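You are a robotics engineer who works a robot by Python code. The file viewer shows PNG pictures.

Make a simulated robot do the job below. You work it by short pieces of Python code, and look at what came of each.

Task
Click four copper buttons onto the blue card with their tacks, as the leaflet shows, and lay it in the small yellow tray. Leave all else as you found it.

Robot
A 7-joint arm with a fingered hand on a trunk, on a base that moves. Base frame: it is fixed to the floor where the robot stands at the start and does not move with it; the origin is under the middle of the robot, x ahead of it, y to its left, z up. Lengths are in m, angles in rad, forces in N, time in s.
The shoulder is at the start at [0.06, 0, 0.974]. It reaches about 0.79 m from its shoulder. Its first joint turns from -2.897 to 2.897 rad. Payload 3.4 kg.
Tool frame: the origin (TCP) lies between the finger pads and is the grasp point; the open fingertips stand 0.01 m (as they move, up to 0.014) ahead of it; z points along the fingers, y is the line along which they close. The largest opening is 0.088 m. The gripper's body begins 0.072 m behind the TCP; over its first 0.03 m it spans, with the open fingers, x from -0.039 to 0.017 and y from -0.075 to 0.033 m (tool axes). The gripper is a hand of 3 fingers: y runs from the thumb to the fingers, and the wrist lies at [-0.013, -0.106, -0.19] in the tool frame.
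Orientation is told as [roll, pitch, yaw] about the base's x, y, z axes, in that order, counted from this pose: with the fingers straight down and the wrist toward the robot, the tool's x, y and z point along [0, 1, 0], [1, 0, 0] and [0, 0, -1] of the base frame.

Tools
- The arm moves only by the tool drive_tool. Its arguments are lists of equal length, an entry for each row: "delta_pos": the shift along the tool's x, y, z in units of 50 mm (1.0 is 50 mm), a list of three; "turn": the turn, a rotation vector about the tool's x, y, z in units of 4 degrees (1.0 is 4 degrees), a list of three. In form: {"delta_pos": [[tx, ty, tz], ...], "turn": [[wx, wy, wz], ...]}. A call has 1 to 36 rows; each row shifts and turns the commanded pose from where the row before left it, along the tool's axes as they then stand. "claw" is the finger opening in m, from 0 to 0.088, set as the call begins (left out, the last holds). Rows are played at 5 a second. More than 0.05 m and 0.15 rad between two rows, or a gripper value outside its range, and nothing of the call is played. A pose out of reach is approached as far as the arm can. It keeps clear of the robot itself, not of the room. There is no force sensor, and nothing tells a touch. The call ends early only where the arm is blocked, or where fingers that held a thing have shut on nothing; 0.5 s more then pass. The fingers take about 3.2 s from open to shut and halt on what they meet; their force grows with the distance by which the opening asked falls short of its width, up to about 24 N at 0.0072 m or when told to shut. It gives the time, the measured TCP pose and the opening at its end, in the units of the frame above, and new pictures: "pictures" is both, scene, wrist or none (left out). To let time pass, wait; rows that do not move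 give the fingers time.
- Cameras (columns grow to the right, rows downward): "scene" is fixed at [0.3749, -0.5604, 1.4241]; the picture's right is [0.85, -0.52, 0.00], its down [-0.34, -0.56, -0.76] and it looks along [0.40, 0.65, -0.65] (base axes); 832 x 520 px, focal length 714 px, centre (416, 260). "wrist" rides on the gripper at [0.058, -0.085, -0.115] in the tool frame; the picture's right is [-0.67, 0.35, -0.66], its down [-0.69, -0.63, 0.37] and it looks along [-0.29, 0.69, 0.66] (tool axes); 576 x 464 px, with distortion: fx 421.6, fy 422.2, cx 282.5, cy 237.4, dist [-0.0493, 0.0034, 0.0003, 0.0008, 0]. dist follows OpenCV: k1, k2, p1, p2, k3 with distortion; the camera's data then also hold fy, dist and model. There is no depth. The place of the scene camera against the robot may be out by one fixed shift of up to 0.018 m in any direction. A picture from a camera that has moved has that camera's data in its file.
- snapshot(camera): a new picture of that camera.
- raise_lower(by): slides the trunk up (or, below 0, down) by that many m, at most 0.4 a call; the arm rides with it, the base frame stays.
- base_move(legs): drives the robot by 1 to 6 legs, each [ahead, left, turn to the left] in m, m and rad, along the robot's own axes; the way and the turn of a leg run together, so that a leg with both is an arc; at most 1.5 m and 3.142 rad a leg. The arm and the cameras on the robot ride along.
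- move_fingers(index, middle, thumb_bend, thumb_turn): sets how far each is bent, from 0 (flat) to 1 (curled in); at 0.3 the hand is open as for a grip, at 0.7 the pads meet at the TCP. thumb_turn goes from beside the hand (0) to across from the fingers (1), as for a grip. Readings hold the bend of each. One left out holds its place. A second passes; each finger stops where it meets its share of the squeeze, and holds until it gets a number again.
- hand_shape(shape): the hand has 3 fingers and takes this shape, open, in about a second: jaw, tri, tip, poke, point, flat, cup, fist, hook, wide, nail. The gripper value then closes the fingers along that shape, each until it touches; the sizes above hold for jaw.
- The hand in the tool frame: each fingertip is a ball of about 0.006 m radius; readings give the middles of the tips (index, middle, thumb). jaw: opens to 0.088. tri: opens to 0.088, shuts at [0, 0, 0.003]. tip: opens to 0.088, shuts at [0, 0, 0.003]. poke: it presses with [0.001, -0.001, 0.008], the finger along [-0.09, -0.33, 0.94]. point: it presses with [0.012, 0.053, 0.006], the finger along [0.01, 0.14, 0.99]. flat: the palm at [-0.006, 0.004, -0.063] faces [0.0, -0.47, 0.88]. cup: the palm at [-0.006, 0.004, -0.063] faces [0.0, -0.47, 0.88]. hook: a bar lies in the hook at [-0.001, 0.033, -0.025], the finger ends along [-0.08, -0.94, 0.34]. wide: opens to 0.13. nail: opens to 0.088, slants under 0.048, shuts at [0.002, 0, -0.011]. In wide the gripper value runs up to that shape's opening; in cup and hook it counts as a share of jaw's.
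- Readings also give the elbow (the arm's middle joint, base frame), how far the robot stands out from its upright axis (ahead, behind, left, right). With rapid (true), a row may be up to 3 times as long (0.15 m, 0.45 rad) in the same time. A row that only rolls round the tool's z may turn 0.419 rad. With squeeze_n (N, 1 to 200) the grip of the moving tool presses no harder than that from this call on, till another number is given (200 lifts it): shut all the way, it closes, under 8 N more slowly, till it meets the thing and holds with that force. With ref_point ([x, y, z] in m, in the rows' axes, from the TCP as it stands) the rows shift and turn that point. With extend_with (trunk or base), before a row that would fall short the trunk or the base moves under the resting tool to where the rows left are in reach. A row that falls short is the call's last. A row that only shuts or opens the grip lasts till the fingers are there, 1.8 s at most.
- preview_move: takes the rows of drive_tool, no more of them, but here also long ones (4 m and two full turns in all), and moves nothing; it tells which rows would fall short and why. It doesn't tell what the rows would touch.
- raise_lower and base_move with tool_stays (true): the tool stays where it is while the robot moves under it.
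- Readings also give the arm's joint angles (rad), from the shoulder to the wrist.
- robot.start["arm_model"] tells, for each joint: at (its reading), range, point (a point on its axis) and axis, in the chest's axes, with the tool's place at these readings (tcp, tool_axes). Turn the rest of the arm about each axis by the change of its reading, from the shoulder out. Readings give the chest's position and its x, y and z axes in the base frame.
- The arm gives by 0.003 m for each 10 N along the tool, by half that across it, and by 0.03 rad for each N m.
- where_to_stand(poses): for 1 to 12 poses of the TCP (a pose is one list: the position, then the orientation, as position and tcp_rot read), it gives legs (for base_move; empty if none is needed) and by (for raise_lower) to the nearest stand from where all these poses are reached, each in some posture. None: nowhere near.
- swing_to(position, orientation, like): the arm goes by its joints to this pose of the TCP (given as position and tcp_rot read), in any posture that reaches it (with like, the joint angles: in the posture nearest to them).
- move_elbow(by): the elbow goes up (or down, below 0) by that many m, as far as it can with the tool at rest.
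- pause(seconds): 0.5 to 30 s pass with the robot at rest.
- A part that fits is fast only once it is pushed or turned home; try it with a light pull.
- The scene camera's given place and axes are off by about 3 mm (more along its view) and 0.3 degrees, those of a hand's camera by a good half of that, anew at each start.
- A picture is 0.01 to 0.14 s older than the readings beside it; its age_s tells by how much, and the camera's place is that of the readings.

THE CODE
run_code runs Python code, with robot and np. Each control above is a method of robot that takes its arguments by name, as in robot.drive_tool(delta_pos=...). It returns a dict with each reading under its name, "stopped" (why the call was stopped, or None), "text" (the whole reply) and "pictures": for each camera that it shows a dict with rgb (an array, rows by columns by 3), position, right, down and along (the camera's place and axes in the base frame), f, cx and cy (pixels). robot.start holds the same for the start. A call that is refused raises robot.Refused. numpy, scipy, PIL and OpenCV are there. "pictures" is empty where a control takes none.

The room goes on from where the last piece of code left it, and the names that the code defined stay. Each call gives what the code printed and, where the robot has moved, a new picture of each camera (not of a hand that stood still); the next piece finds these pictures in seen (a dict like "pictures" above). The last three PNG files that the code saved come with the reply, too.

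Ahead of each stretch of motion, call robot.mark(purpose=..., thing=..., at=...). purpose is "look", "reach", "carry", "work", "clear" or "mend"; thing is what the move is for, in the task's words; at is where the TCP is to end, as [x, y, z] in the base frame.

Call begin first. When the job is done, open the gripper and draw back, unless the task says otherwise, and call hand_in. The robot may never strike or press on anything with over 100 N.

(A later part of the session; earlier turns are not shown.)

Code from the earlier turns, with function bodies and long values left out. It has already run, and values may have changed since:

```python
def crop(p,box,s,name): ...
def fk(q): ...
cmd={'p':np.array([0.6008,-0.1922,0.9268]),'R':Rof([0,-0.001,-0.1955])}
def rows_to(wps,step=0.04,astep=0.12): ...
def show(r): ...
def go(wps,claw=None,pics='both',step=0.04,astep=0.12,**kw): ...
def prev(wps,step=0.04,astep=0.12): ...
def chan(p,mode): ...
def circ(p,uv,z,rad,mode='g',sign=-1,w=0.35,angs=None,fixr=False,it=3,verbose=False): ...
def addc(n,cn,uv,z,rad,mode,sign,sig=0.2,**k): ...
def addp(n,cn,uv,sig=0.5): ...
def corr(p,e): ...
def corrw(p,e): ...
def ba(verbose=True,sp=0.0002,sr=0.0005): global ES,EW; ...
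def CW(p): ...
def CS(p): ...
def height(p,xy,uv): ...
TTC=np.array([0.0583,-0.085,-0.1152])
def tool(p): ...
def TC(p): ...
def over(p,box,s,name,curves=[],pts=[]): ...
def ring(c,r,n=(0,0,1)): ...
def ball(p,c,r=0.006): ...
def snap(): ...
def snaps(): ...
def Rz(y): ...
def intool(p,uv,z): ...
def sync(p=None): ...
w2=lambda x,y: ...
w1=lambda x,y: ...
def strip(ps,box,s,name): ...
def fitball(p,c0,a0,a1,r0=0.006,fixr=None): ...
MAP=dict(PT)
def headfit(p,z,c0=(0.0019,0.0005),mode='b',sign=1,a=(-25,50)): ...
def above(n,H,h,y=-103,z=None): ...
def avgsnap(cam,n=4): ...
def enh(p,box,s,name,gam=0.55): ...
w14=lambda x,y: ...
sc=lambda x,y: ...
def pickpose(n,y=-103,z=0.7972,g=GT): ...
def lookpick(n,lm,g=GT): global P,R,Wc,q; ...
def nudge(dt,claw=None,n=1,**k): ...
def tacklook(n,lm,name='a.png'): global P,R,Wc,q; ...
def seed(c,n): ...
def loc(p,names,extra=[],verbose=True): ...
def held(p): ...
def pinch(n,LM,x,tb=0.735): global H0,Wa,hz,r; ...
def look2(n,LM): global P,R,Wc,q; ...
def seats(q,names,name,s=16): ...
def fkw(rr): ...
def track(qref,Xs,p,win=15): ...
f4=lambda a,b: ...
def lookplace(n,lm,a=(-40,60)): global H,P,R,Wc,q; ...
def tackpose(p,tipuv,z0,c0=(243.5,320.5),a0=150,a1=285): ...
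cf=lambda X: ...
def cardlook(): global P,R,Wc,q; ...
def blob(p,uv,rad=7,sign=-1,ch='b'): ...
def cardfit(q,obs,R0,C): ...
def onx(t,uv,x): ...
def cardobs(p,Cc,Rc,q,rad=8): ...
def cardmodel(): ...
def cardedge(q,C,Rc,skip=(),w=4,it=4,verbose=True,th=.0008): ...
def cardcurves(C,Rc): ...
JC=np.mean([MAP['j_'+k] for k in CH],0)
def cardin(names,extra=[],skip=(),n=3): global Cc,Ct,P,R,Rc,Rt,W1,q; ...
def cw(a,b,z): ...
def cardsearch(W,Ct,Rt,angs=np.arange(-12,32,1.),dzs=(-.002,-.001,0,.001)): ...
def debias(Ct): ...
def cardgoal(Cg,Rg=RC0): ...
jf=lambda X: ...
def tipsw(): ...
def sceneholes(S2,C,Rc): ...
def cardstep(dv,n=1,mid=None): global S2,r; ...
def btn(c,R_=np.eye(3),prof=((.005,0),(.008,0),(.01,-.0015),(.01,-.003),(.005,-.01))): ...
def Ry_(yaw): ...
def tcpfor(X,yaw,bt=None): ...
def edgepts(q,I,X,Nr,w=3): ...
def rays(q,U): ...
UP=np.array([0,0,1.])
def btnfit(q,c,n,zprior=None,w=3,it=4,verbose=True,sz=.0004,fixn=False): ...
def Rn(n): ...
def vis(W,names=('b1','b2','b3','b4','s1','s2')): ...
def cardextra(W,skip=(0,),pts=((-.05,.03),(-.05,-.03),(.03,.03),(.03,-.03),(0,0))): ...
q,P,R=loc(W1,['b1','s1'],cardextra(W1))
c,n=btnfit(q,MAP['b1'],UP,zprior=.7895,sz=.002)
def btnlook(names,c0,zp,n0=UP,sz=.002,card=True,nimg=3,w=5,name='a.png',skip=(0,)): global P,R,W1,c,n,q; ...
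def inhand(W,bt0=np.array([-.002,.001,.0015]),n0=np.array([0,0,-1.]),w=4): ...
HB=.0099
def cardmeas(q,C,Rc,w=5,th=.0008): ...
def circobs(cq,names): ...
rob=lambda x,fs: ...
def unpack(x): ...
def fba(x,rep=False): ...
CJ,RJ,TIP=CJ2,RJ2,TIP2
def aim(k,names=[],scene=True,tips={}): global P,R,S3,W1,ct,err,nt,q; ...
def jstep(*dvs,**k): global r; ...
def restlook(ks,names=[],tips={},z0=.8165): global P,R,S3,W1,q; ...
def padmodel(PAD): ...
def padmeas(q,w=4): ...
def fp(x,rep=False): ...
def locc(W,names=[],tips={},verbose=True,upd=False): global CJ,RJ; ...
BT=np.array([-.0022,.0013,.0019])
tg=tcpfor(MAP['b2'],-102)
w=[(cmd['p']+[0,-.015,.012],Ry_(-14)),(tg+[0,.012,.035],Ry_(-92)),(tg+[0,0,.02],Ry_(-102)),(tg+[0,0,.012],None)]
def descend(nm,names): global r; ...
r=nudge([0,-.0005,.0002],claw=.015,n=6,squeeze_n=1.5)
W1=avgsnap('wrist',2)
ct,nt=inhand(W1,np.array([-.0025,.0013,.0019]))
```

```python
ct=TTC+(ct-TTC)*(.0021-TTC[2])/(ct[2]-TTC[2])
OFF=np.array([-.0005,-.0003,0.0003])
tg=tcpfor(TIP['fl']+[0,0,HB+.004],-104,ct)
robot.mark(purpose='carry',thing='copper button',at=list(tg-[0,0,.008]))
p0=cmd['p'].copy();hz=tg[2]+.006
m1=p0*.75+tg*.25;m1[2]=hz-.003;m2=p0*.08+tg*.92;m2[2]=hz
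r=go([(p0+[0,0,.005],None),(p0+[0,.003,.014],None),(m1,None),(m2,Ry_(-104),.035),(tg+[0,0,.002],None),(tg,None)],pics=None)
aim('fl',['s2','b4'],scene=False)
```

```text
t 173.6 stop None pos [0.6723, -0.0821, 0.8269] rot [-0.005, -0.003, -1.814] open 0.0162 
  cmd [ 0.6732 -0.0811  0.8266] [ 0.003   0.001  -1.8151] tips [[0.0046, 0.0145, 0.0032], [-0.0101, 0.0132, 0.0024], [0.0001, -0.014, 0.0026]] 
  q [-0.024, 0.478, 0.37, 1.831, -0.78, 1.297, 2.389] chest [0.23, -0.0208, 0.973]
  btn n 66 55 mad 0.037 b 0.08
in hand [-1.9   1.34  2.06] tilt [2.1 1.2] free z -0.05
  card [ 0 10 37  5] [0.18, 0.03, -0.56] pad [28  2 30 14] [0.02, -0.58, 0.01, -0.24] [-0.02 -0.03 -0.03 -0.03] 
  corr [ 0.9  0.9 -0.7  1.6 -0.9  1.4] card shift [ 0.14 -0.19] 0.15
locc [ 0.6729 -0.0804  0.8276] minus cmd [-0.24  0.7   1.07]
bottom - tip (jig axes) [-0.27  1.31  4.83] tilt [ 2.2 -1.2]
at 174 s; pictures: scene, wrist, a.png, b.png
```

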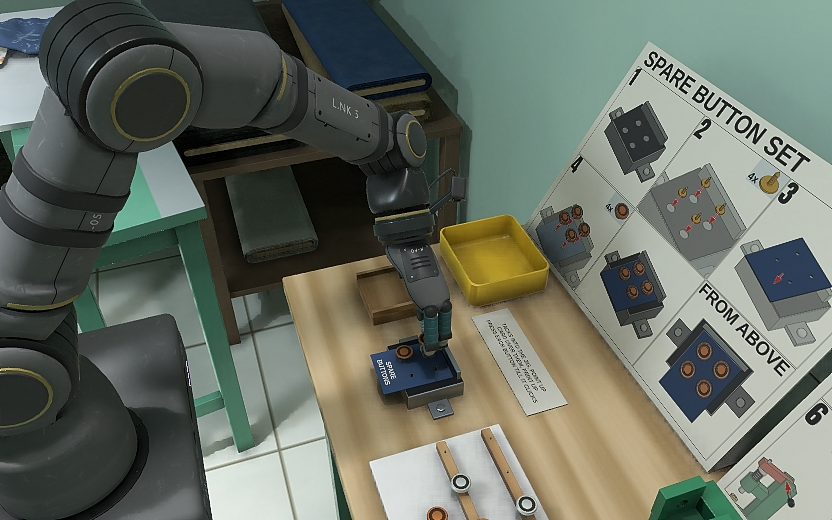

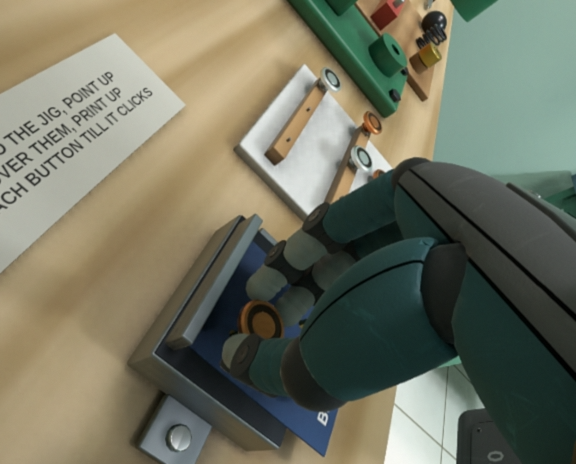

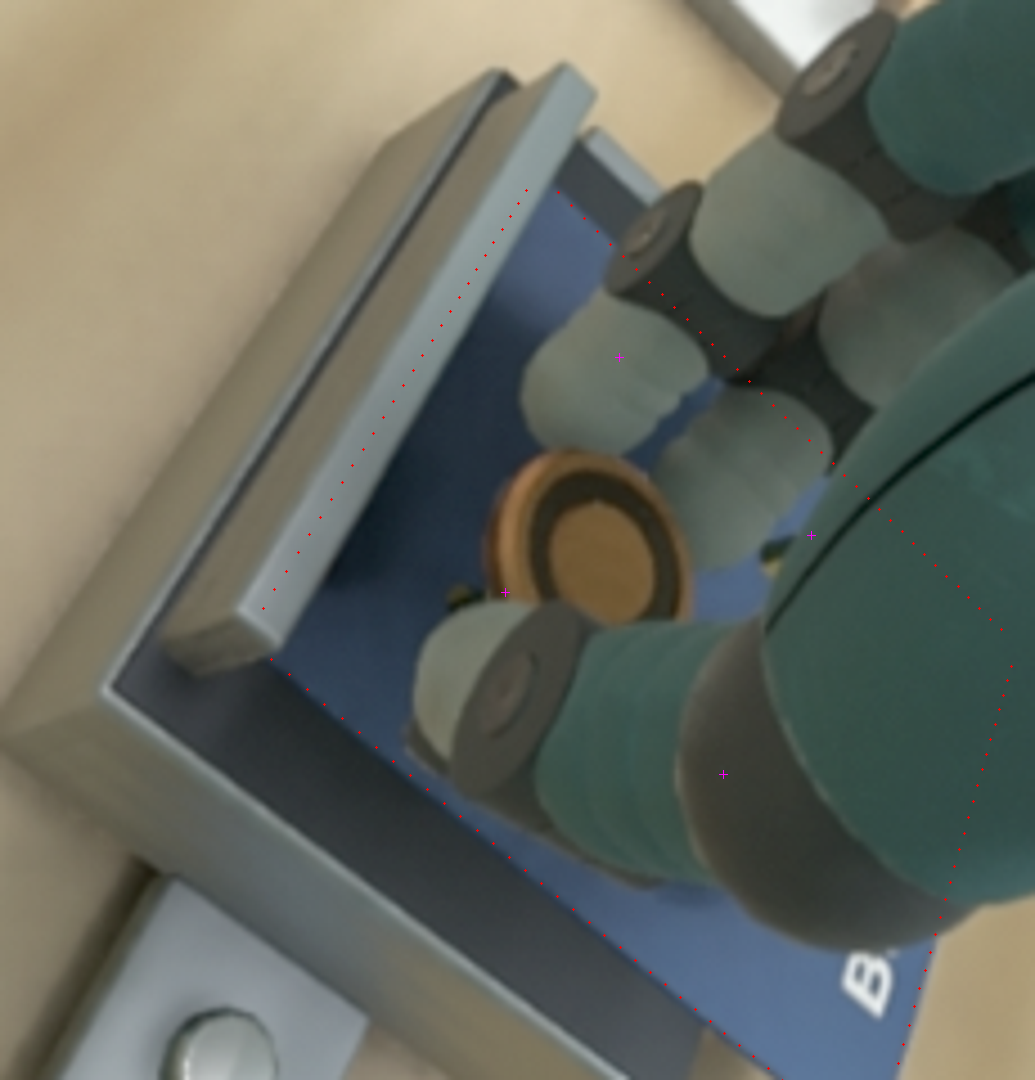

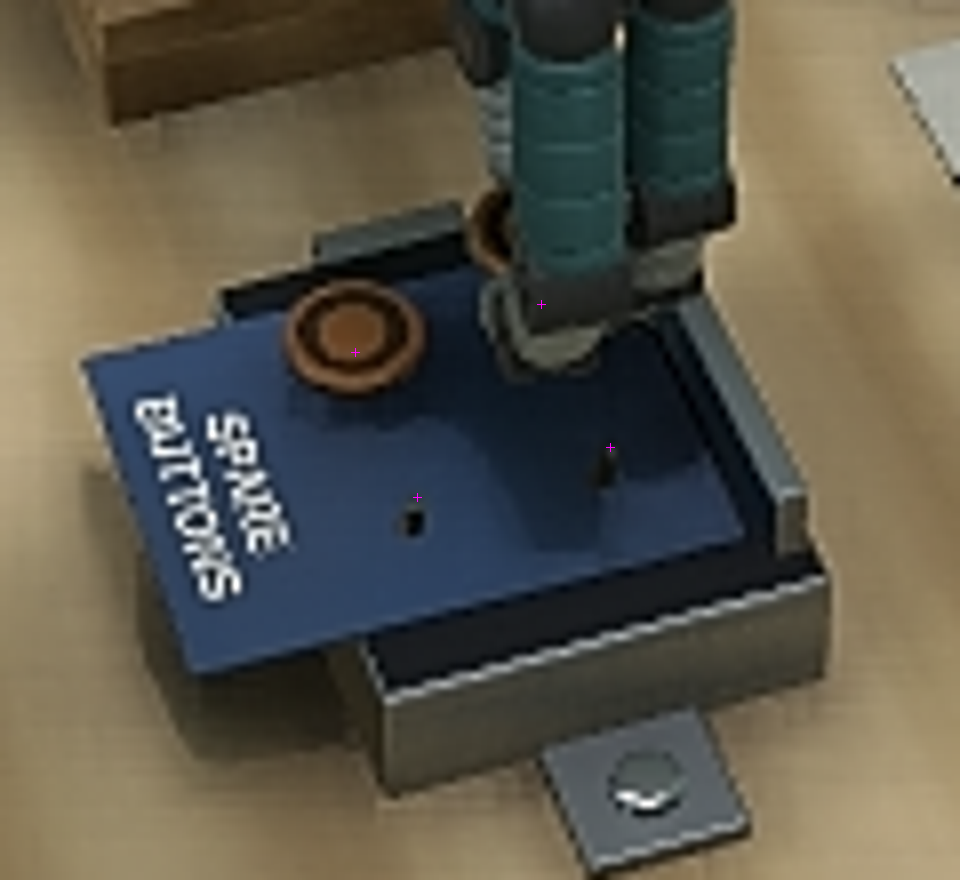

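```python
def approach(k,hs,level=True,gain=1.):
    global r
    c=P+R@ct;n=R@nt;B=c-HB*n
    dR=Rn(n).T if level else np.eye(3);w=[]
    for h in hs:
        Bg=B+gain*np.r_[(TIP[k]-B)[:2],0];Bg[2]=TIP[k][2]+h*1e-3
        Pn=Bg+dR@(P-B);w.append((cmd['p']+Pn-P,dR@cmd['R']))
    r=go(w,pics=None)
approach('fl',[2.8,1.2])
aim('fl',['s2','b4'],scene=False)
```

```text
t 174.3 stop None pos [0.6715, -0.083, 0.8224] rot [0.036, -0.014, -1.812] open 0.0162 
  cmd [ 0.6728 -0.0821  0.823 ] [ 0.0429 -0.0194 -1.8155] tips [[0.0046, 0.0145, 0.0032], [-0.0101, 0.0132, 0.0024], [0.0001, -0.014, 0.0026]] 
  q [-0.04, 0.466, 0.36, 1.869, -0.812, 1.264, 2.447] chest [0.23, -0.0208, 0.973]
  btn n 66 55 mad 0.041 b 0.08
in hand [-1.87  1.29  2.01] tilt [2.1 0.9] free z 0.09
  card [ 0 12 35  4] [0.29, 0.08, -0.33] pad [33  3 30 12] [-0.03, -0.16, 0.07, 0.3] [ 0.07  0.03 -0.18 -0.12] 
  corr [0.  1.5 0.1 1.9 0.2 1.3] card shift [ 0.24 -0.17] 0.17
locc [ 0.6721 -0.0819  0.8234] minus cmd [-0.62  0.21  0.39]
bottom - tip (jig axes) [-0.24 -0.48  0.56] tilt [ 0.  -0.1]
at 174 s; pictures: scene, wrist, a.png, b.png
```

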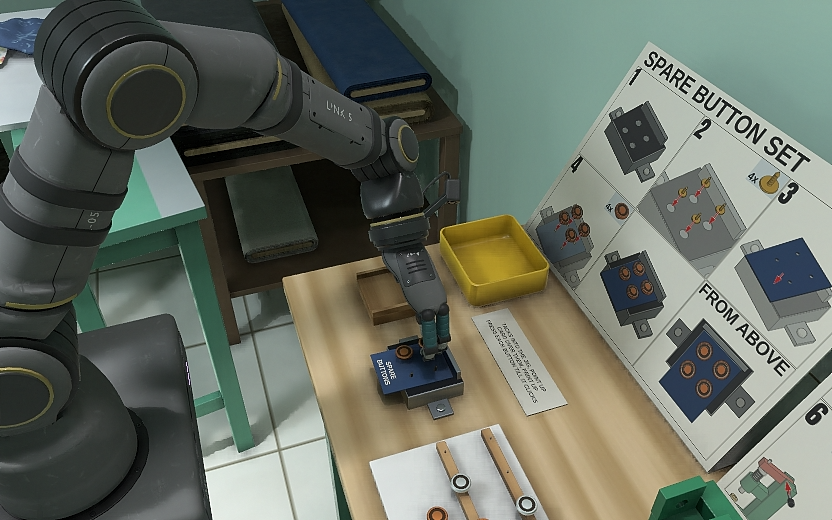

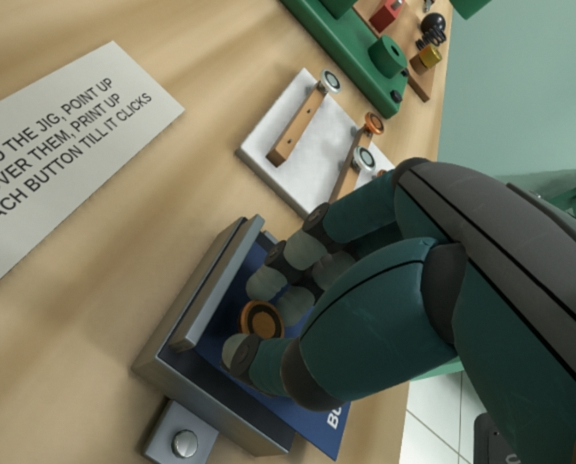

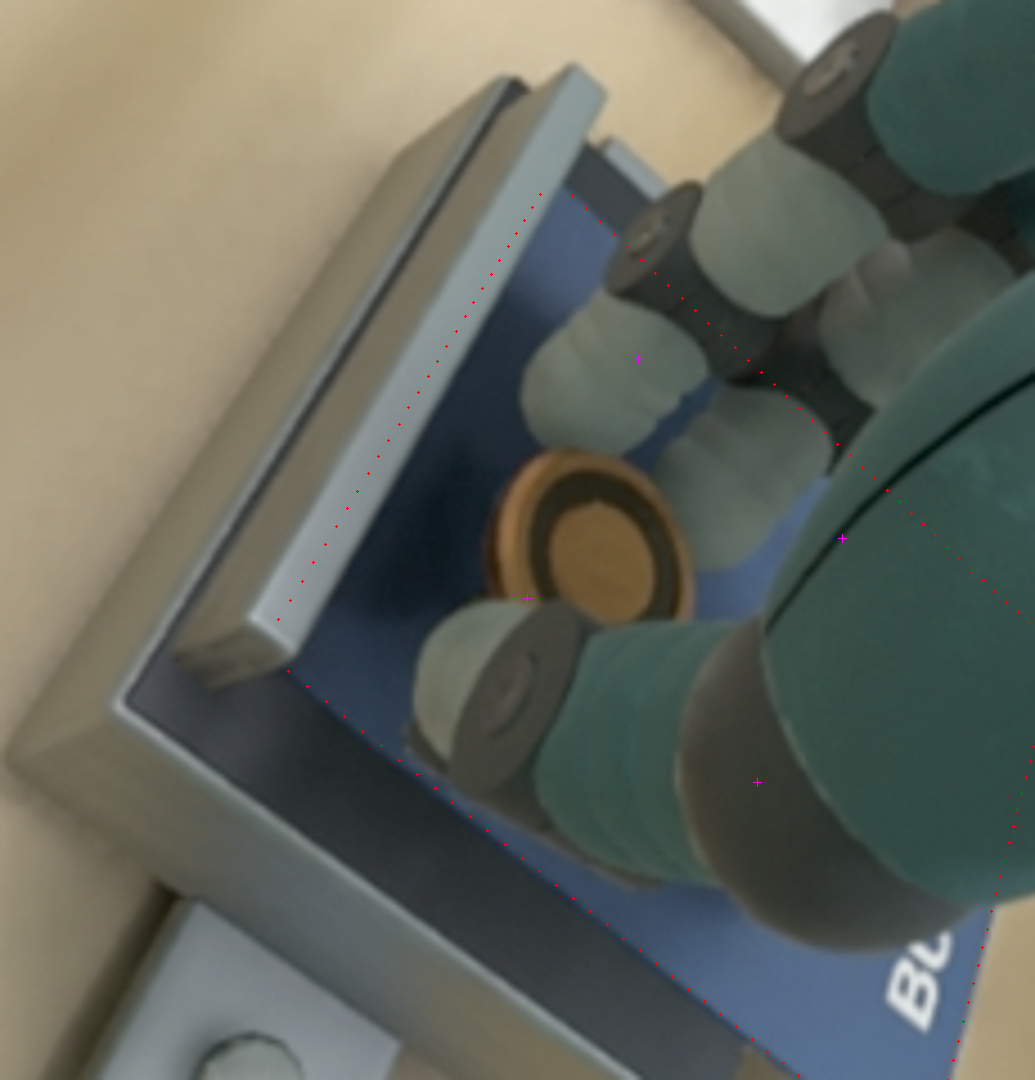

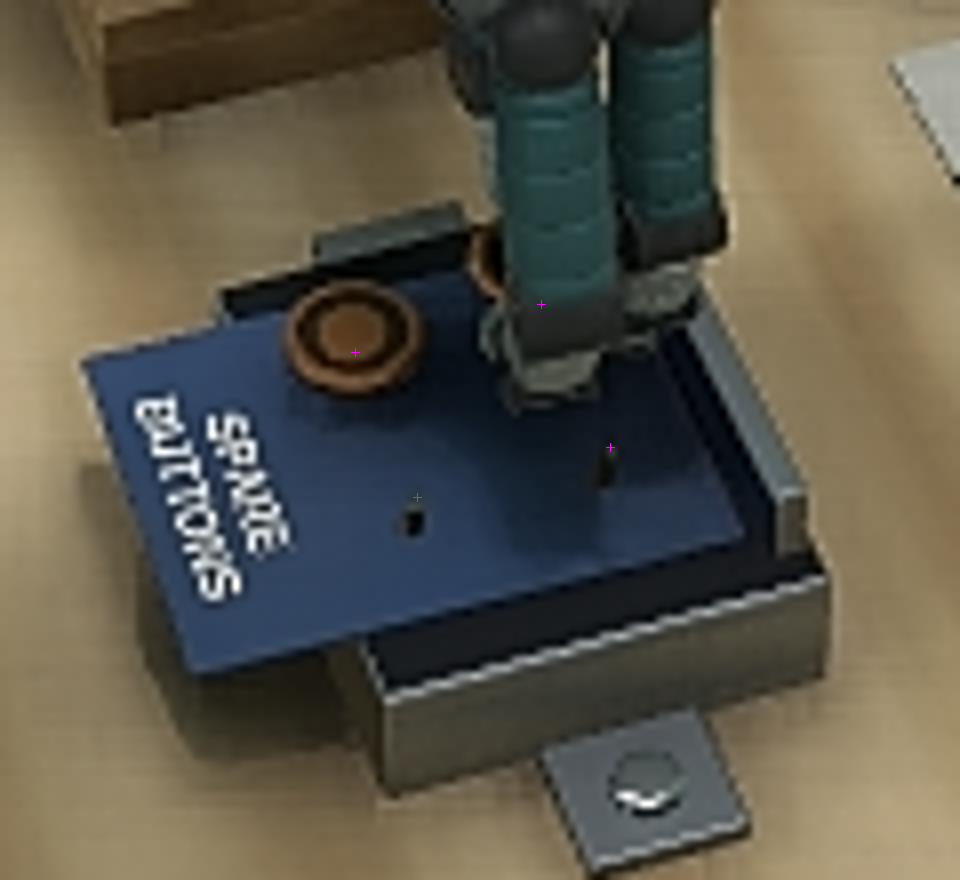

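```python
approach('fl',[-1.2,-3.8],level=False)
aim('fl',['s2','b4'],scene=False)
```

```text
t 175.0 stop None pos [0.6725, -0.0823, 0.8198] rot [0.036, -0.014, -1.814] open 0.0162 
  cmd [ 0.6731 -0.0817  0.8186] [ 0.0429 -0.0194 -1.8155] tips [[0.0046, 0.0145, 0.0032], [-0.0101, 0.0132, 0.0024], [0.0001, -0.014, 0.0026]] 
  q [-0.042, 0.475, 0.358, 1.869, -0.817, 1.258, 2.456] chest [0.2299, -0.0208, 0.973]
  btn n 67 49 mad 0.052 b 0.11
in hand [-1.7   1.12  1.99] tilt [ 5.1 -1.3] free z -0.39
  card [ 0 12 25  3] [0.8, 0.1, -0.65] pad [32  3 30  6] [0.03, -0.3, 0.02, 0.02] [ 0.09 -0.01 -0.12 -0.04] 
  corr [ 0.5  0.8  0.1  0.7 -0.2  0.8] card shift [ 0.21 -0.24] -0.05
locc [ 0.6725 -0.0813  0.8196] minus cmd [-0.56  0.34  0.98]
bottom - tip (jig axes) [-0.31 -0.08 -3.16] tilt [3. 2.]
at 175 s; pictures: scene, wrist, a.png, b.png
```

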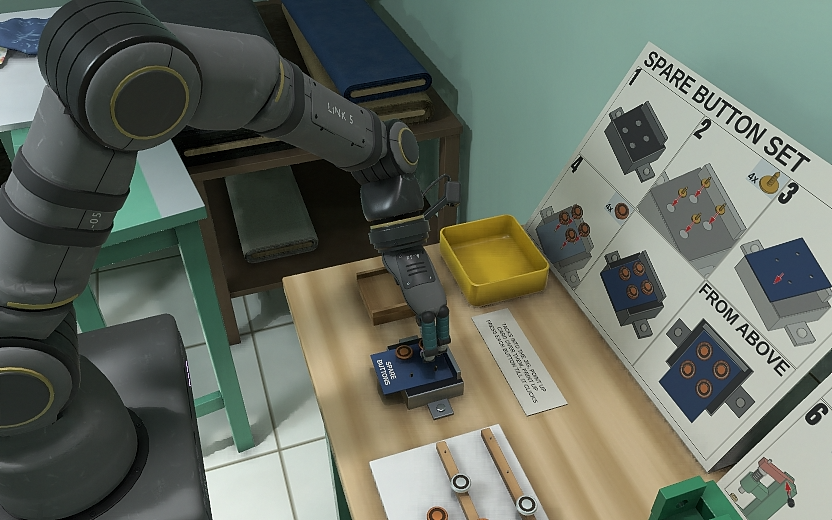

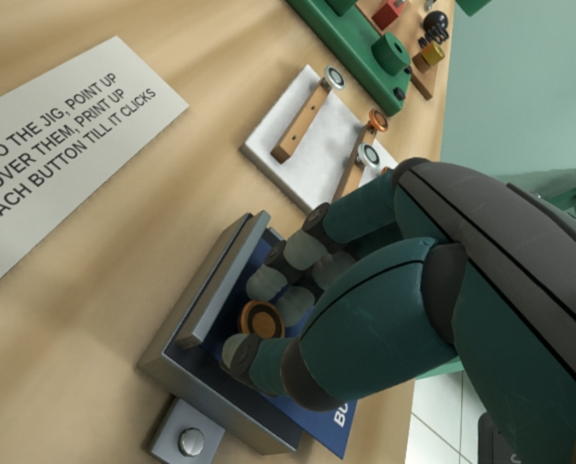

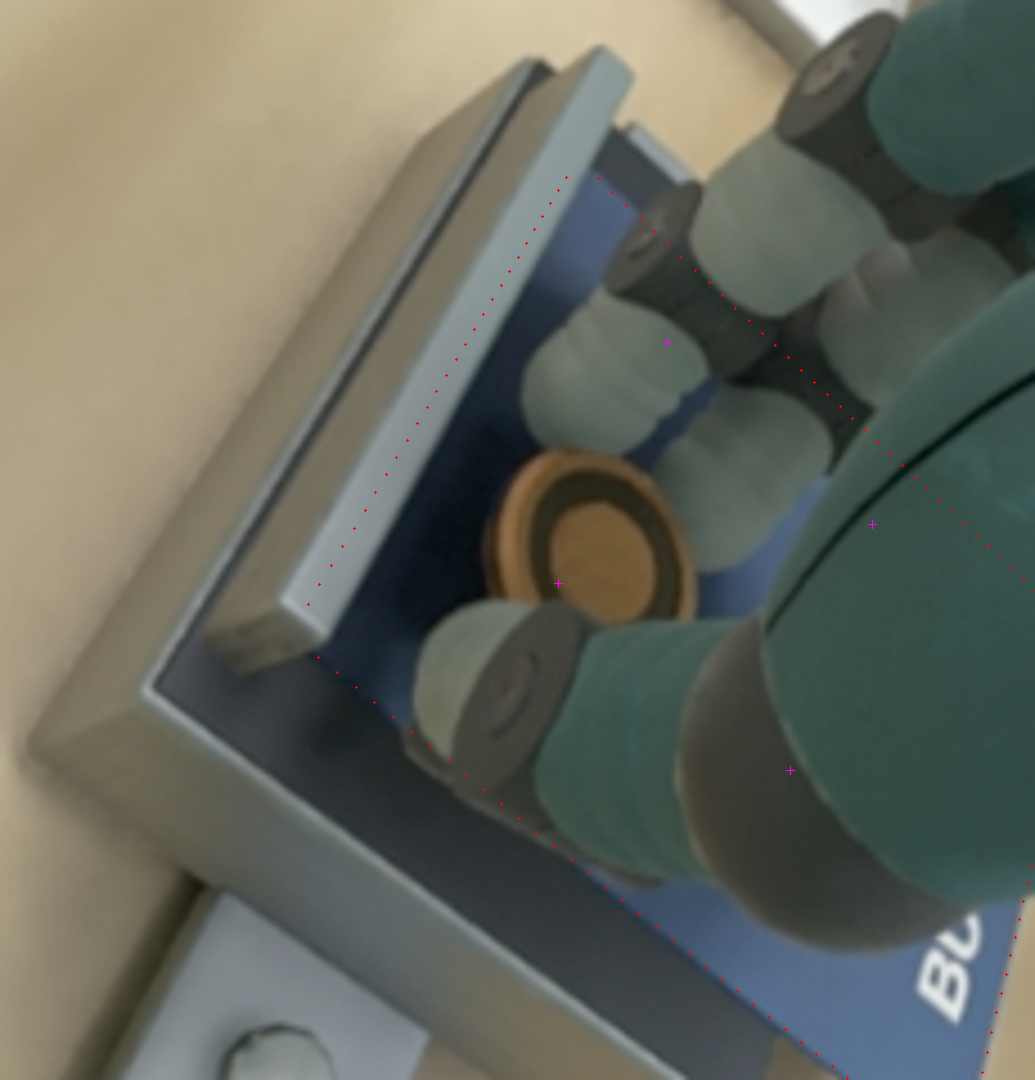

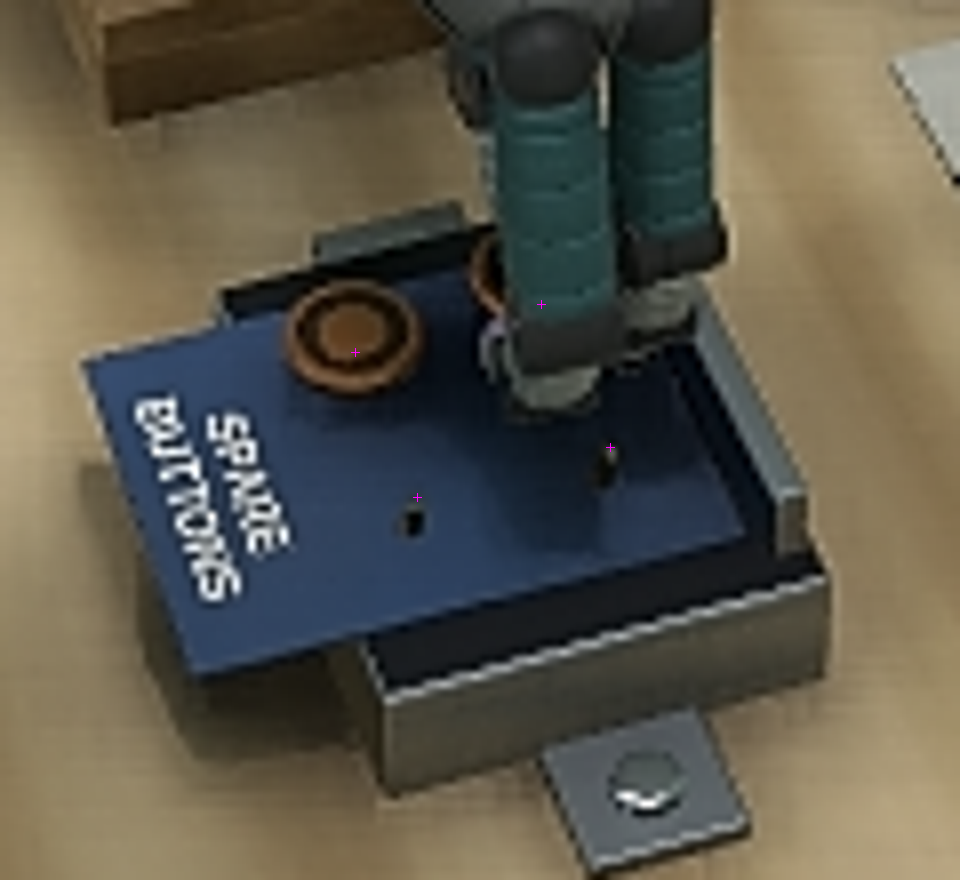

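```python
robot.mark(purpose='clear',thing='copper button',at=list(cmd['p']+[0,0,.015]))
jstep([0,0,-1.2],[0,0,-1.2],[0,0,-1.2],[0,0,4],[0,0,15],claw=.024,squeeze_n=8)
o=restlook(['fl'],['s2','b4'],z0=.8153)
```

```text
t 176.5 stop None pos [0.6728, -0.0823, 0.8352] rot [0.036, -0.013, -1.814] open 0.0231 
  cmd [ 0.6731 -0.0817  0.8336] [ 0.0429 -0.0194 -1.8155] tips [[0.0052, 0.0173, 0.0024], [-0.0097, 0.0175, 0.0039], [-0.0005, -0.0179, 0.0016]] 
  q [-0.038, 0.443, 0.361, 1.861, -0.796, 1.283, 2.423] chest [0.2299, -0.0208, 0.973]
  card [26  0 32  7] [5.76, 0.07, -0.14] pad [33  2 30  8] [-0.06, -0.22, -0.03, -0.13] [ 0.07  0.01 -0.09 -0.05] 
  corr [ 0.   1.2 -0.9  1.5 -0.7 -0.1] card shift [-0.11 -0.18] 0.21
locc [ 0.6724 -0.0811  0.8342] minus cmd [-0.66  0.52  0.53]
  btn n 77 51 mad 0.032 b 0.12
fl wrist [ 1.11  1.12 13.72] tilt [2.1 2.6]
  btn n 18 49 mad 0.152 b 0.06
fl two cams [ 0.1   0.54 12.48] [0.0005, 0.0005]
at 176 s; pictures: scene, wrist, a.png, b.png
```

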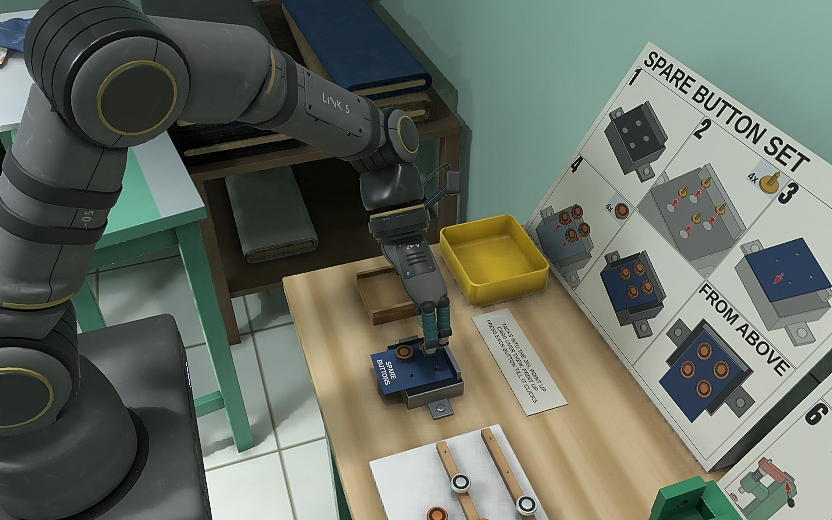

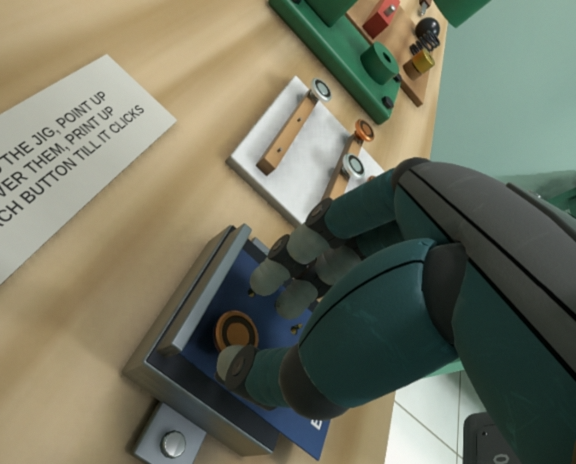

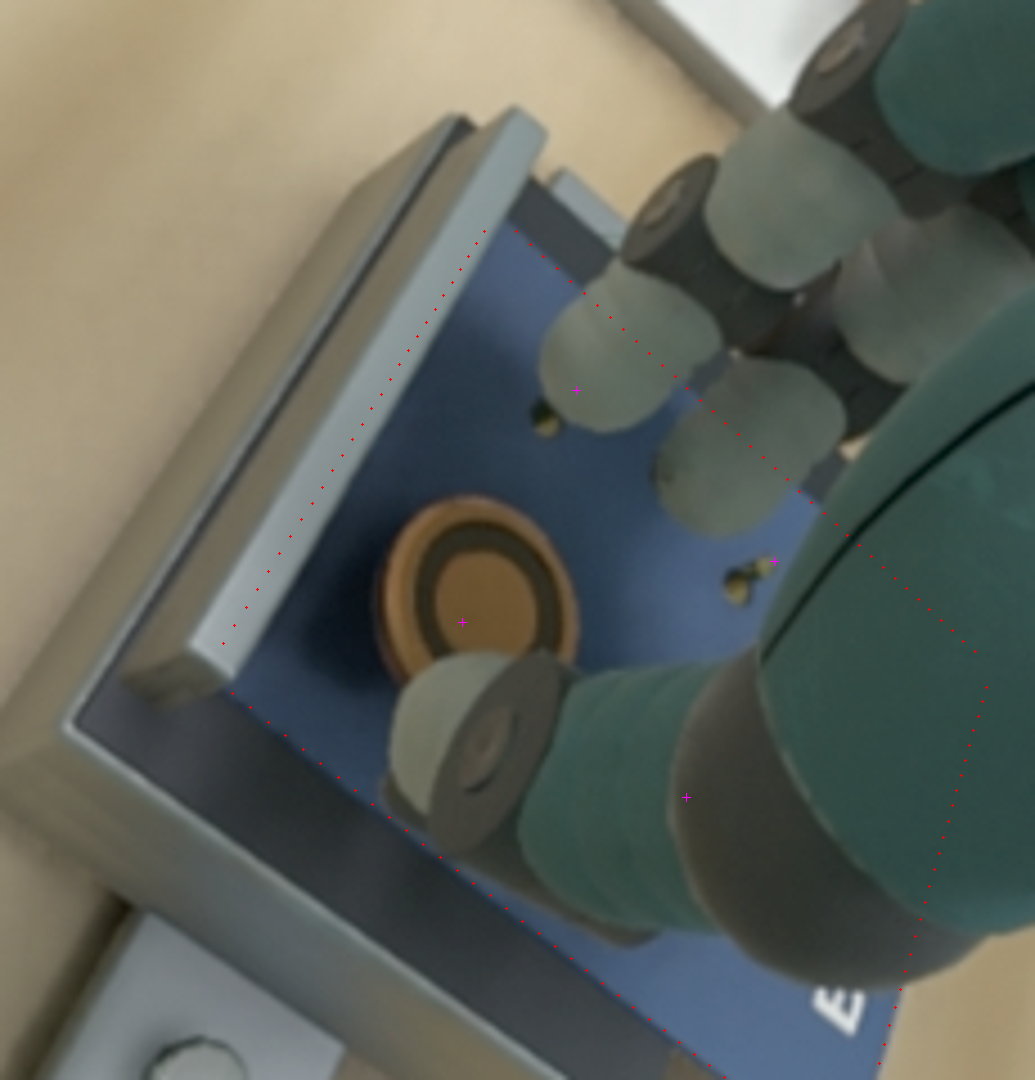

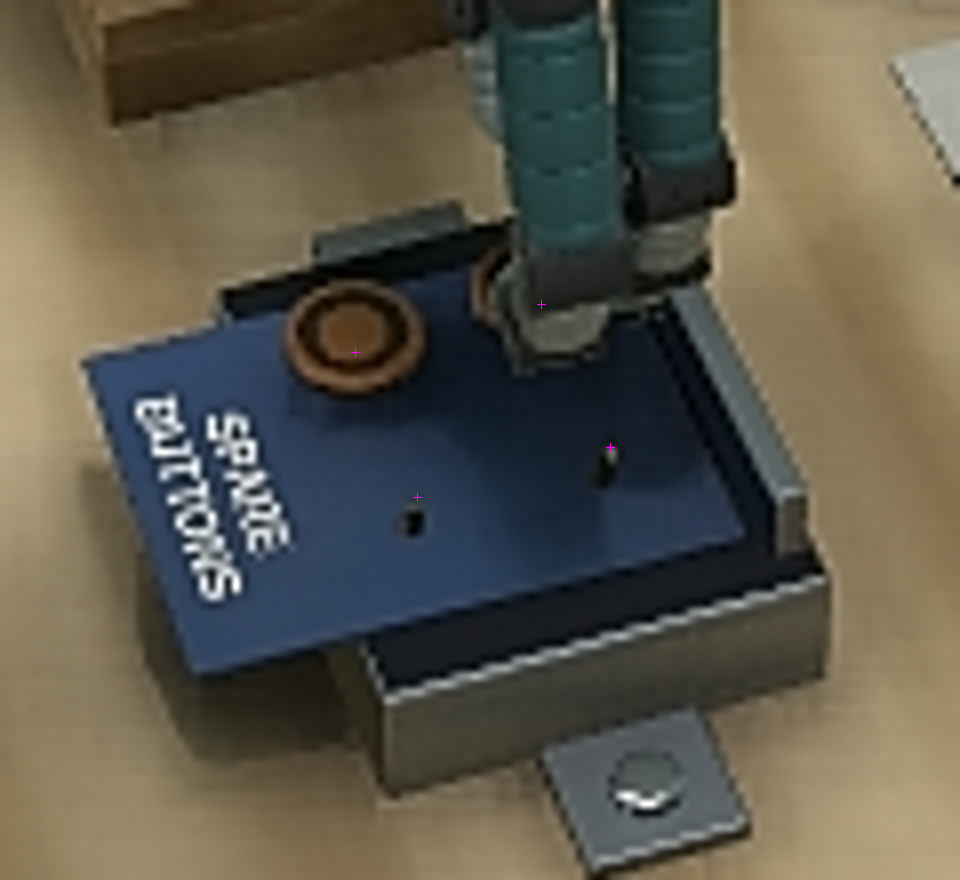

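```python
MAP['b_fl']=np.r_[TIP['fl'][:2],JC[2]+.012]
OFF=np.array([-.0005,-.0006,.0003])
tg=tcpfor(MAP['b4'],-104)
w=[(cmd['p']+[-.004,-.02,.004],None),(tg+[.005,.015,.026],Ry_(-104)),(tg+[0,0,.018],None),(tg+[0,0,.012],None)]
prev(w+[(tg,None),(tg+[0,0,.025],None),(TIP['fr']+[0,0,.022],Ry_(-129)),(TIP['fr']+[0,0,.008],None),(TIP['nr']+[0,0,.008],Ry_(-141))])
r=go(w,pics=None)
btnlook(['b4','s2'],MAP['b4'],.8077,card=False);print('map tool',R.T@(MAP['b4']-P))
S3=avgsnap('scene',6);cs=CS(S3)
for k in ('nl','fl'):
    c2,n2=btnfit(cs,MAP['b_'+k],UP,zprior=MAP['b_'+k][2],sz=.0001,w=2,it=4);print(k,jf(c2)-np.r_[jf(TIP[k])[:2],0],np.degrees(n2[:2]))
over(cs,(360,310,480,420),8,'b.png',[],list(TIP.values()))
```

```text
18 every row is in reach
fingertips at the last pose, as now bent (base frame): [[0.625, -0.121, 0.816], [0.615, -0.109, 0.815], [0.65, -0.094, 0.817]]
t 178.4 stop None pos [0.6019, -0.2974, 0.8232] rot [-0.001, 0.003, -1.813] open 0.0229 
  cmd [ 0.6018 -0.2941  0.8213] [ 0.003   0.001  -1.8151] tips [[0.0052, 0.0173, 0.0024], [-0.0097, 0.0175, 0.0039], [-0.0005, -0.0179, 0.0016]] 
  q [0.38, 0.342, 0.14, 2.018, -0.935, 0.888, 2.019] chest [0.2298, -0.0211, 0.9729]
loc [ 0.6023 -0.2958  0.823 ] [ 0.0011  0.0025 -1.8114] res [0.13 0.1 ] minus cmd [ 0.52 -1.69  1.76]
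  btn n 68 55 mad 0.04 b 0.0
moved [-0.45 -0.34 -0.54] tilt [ 0.3 -0.1] tool [-3.83  0.95 15.89] [ 0.4 -0.1]
map tool [-0.0035  0.0005  0.0154]
  btn n 90 76 mad 0.084 b 0.13
nl [-0.37  0.12 11.9 ] [-2.6669  0.8061]
Traceback (most recent call last):
  File "code150", line 10, in <module>
    c2,n2=btnfit(cs,MAP['b_'+k],UP,zprior=MAP['b_'+k][2],sz=.0001,w=2,it=4);print(k,jf(c2)-np.r_[jf(TIP[k])[:2],0],np.degrees(n2[:2]))
          ~~~~~~^^^^^^^^^^^^^^^^^^^^^^^^^^^^^^^^^^^^^^^^^^^^^^^^^^^^^^^^^^^
  File "code122", line 12, in btnfit
    _,E1=edgepts(q,I,c+BP['r1']*u[ok1],u[ok1],ww);_,E2=edgepts(q,I,c+BP['r2']*u[ok2],-u[ok2],ww);D1,D2=rays(q,E1),rays(q,E2)
                                                                                                       ~~~~^^^^^^
  File "code121", line 11, in rays
    n=cv2.undistortPoints(np.array(U,float).reshape(-1,1,2),Kmat(q),dist(q))[:,0];D=np.c_[n,np.ones(len(n))]@camR(q).T;return D/np.linalg.norm(D,axis=1)[:,None]
      ~~~~~~~~~~~~~~~~~~~^^^^^^^^^^^^^^^^^^^^^^^^^^^^^^^^^^^^^^^^^^^^^^^^^^^
cv2.error: OpenCV(4.12.0) /io/opencv/modules/calib3d/src/undistort.dispatch.cpp:347: error: (-215:Assertion failed) CV_IS_MAT(_src) && CV_IS_MAT(_dst) && (_src->rows == 1 || _src->cols == 1) && (_dst->rows == 1 || _dst->cols == 1) && _src->cols + _src->rows - 1 == _dst->rows + _dst->cols - 1 && (CV_MAT_TYPE(_src->type) == CV_32FC2 || CV_MAT_TYPE(_src->type) == CV_64FC2) && (CV_MAT_TYPE(_dst->type) == CV_32FC2 || CV_MAT_TYPE(_dst->type) == CV_64FC2) in function 'cvUndistortPointsInternal'
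at 178 s; pictures: scene, wrist, a.png
```

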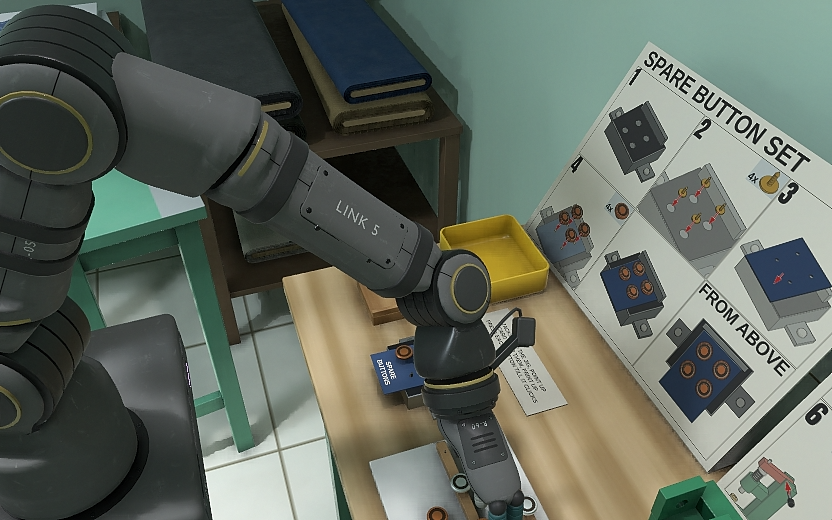

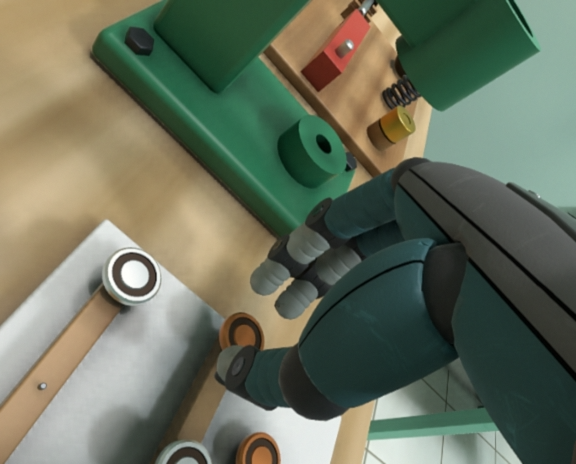

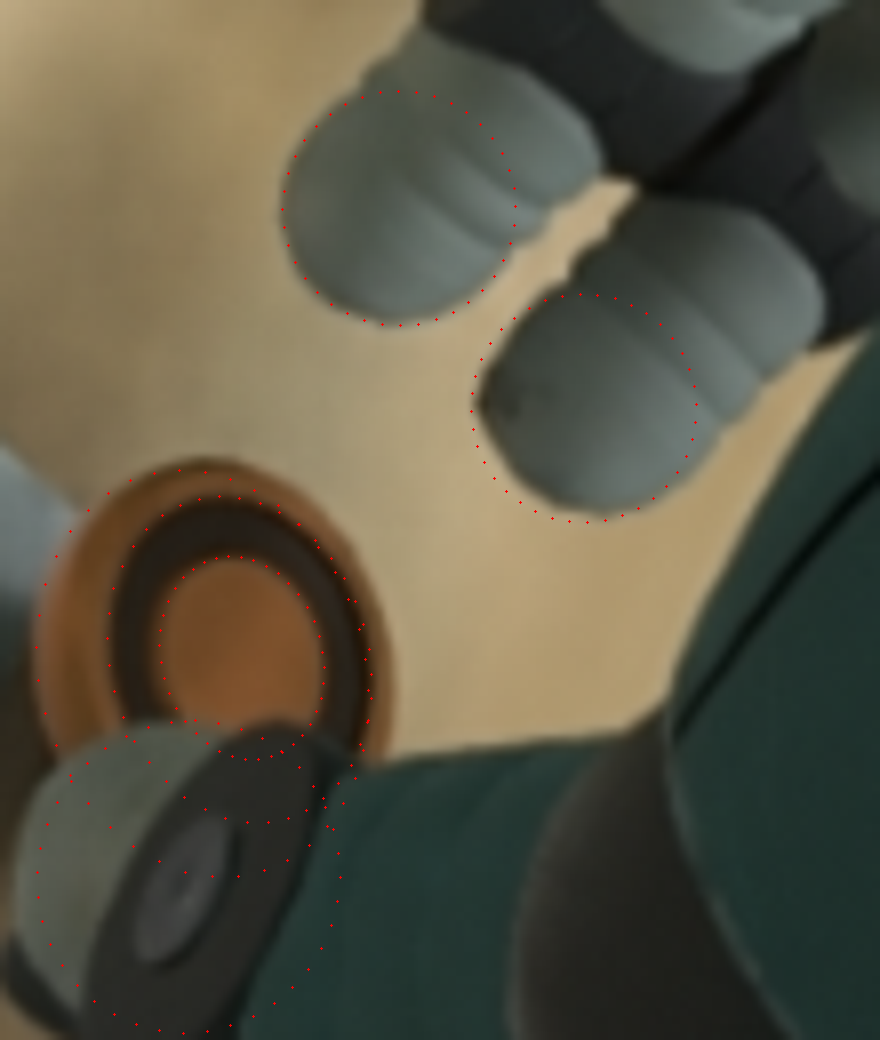

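```python
robot.mark(purpose='reach',thing='copper button',at=list(tg))
descend('b4',['b4','s2'])
```

```text
t 179.3 stop None pos [0.6005, -0.2946, 0.808] rot [0.001, 0.003, -1.813] open 0.0229 
  cmd [ 0.6006 -0.2932  0.8076] [ 0.003   0.001  -1.8151] tips [[0.0052, 0.0173, 0.0024], [-0.0097, 0.0175, 0.0039], [-0.0005, -0.0179, 0.0016]] 
  q [0.368, 0.374, 0.129, 2.032, -0.969, 0.862, 2.068] chest [0.2298, -0.0211, 0.9729]
loc [ 0.601  -0.2944  0.8077] [ 0.0004  0.0042 -1.812 ] res [0.22 0.24] minus cmd [ 0.46 -1.29  0.2 ]
  btn n 89 86 mad 0.024 b 0.03
moved [0.11 0.19 0.22] tilt [-0.2 -0.1] tool [-1.83  1.23 -0.15] [-0.1 -0.1]
map tool [-1.9   1.44  0.06]
at 179 s; pictures: scene, wrist, a.png
```

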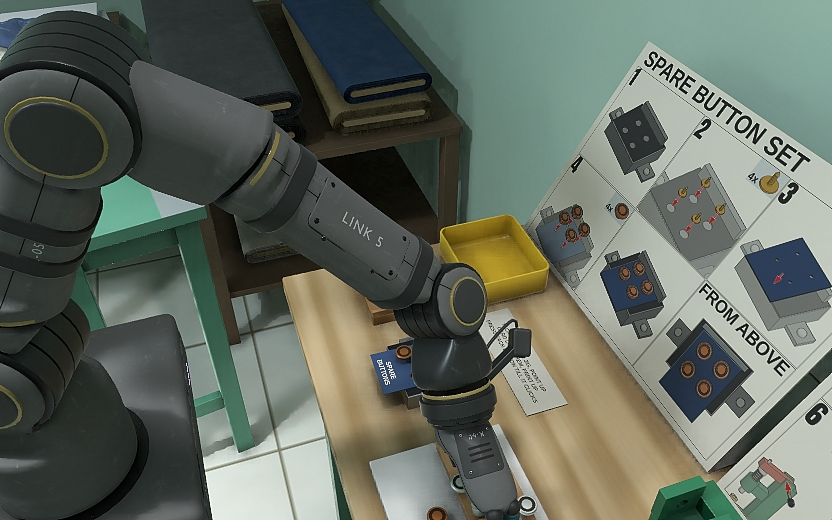

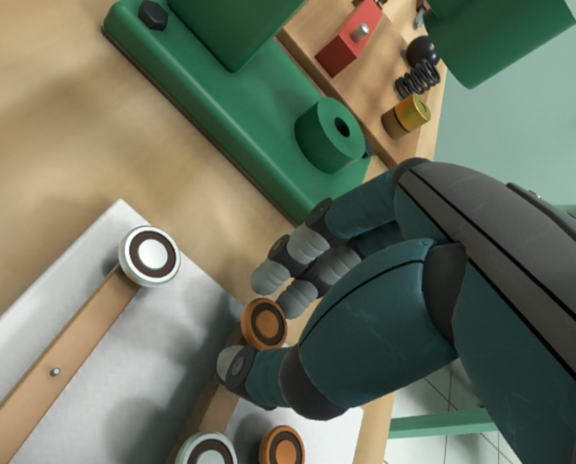

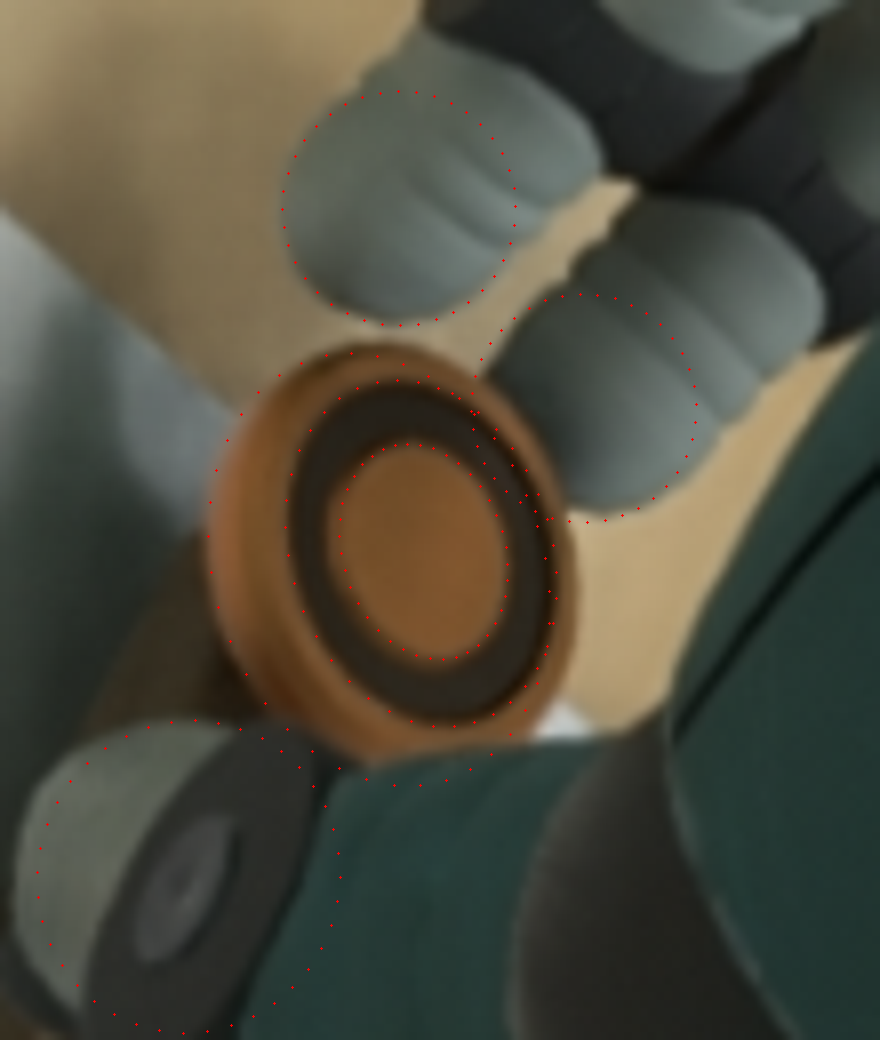

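```python
r=nudge([.0002,0,-.0019])
btnlook(['b4','s2'],MAP['b4'],.8077,card=False);bt=R.T@((c+MAP['b4'])/2-P);print(bt)
def closeif(bt):
    global r,W1,ct,nt
    dv=bt-BT
    if np.abs(dv).max()<.001:
        r=nudge(dv*.8,claw=.015,n=6,squeeze_n=1.5)
        W1=avgsnap('wrist',2);ct,nt=inhand(W1,np.array([-.0022,.0013,.0019]));crop(W1,(215,255,325,385),6,'a.png');return True
    print('not closed',dv);return False
closeif(bt)
```

```text
t 180.0 stop None pos [0.6013, -0.295, 0.81] rot [0.002, 0.003, -1.813] open 0.0229 
  cmd [ 0.6007 -0.2932  0.8095] [ 0.003   0.001  -1.8151] tips [[0.0052, 0.0173, 0.0024], [-0.0097, 0.0175, 0.0039], [-0.0005, -0.0179, 0.0016]] 
  q [0.37, 0.365, 0.129, 2.035, -0.963, 0.862, 2.061] chest [0.2298, -0.0211, 0.9729]
loc [ 0.6003 -0.2949  0.8096] [-0.0006  0.0029 -1.8129] res [0.16 0.17] minus cmd [-0.46 -1.64  0.15]
  btn n 90 90 mad 0.023 b 0.02
moved [0.07 0.13 0.21] tilt [ 0.1 -0.2] tool [-1.24  0.74  1.72] [ 0.1 -0. ]
[-0.0013  0.0008  0.0018]
t 182.5 stop None pos [0.6017, -0.2947, 0.8097] rot [0.002, 0.003, -1.813] open 0.0148 
  cmd [ 0.6016 -0.293   0.8095] [ 0.003   0.001  -1.8151] tips [[0.0054, 0.0125, 0.0034], [-0.0094, 0.0127, 0.0026], [0.0003, -0.0156, 0.0027]] 
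  q [0.368, 0.367, 0.129, 2.033, -0.963, 0.864, 2.063] chest [0.2298, -0.0211, 0.9729]
  btn n 65 57 mad 0.027 b 0.02
in hand [-0.97  0.14  1.91] tilt [2.3 1. ] free z 2.34
at 182 s; pictures: scene, wrist, a.png
```

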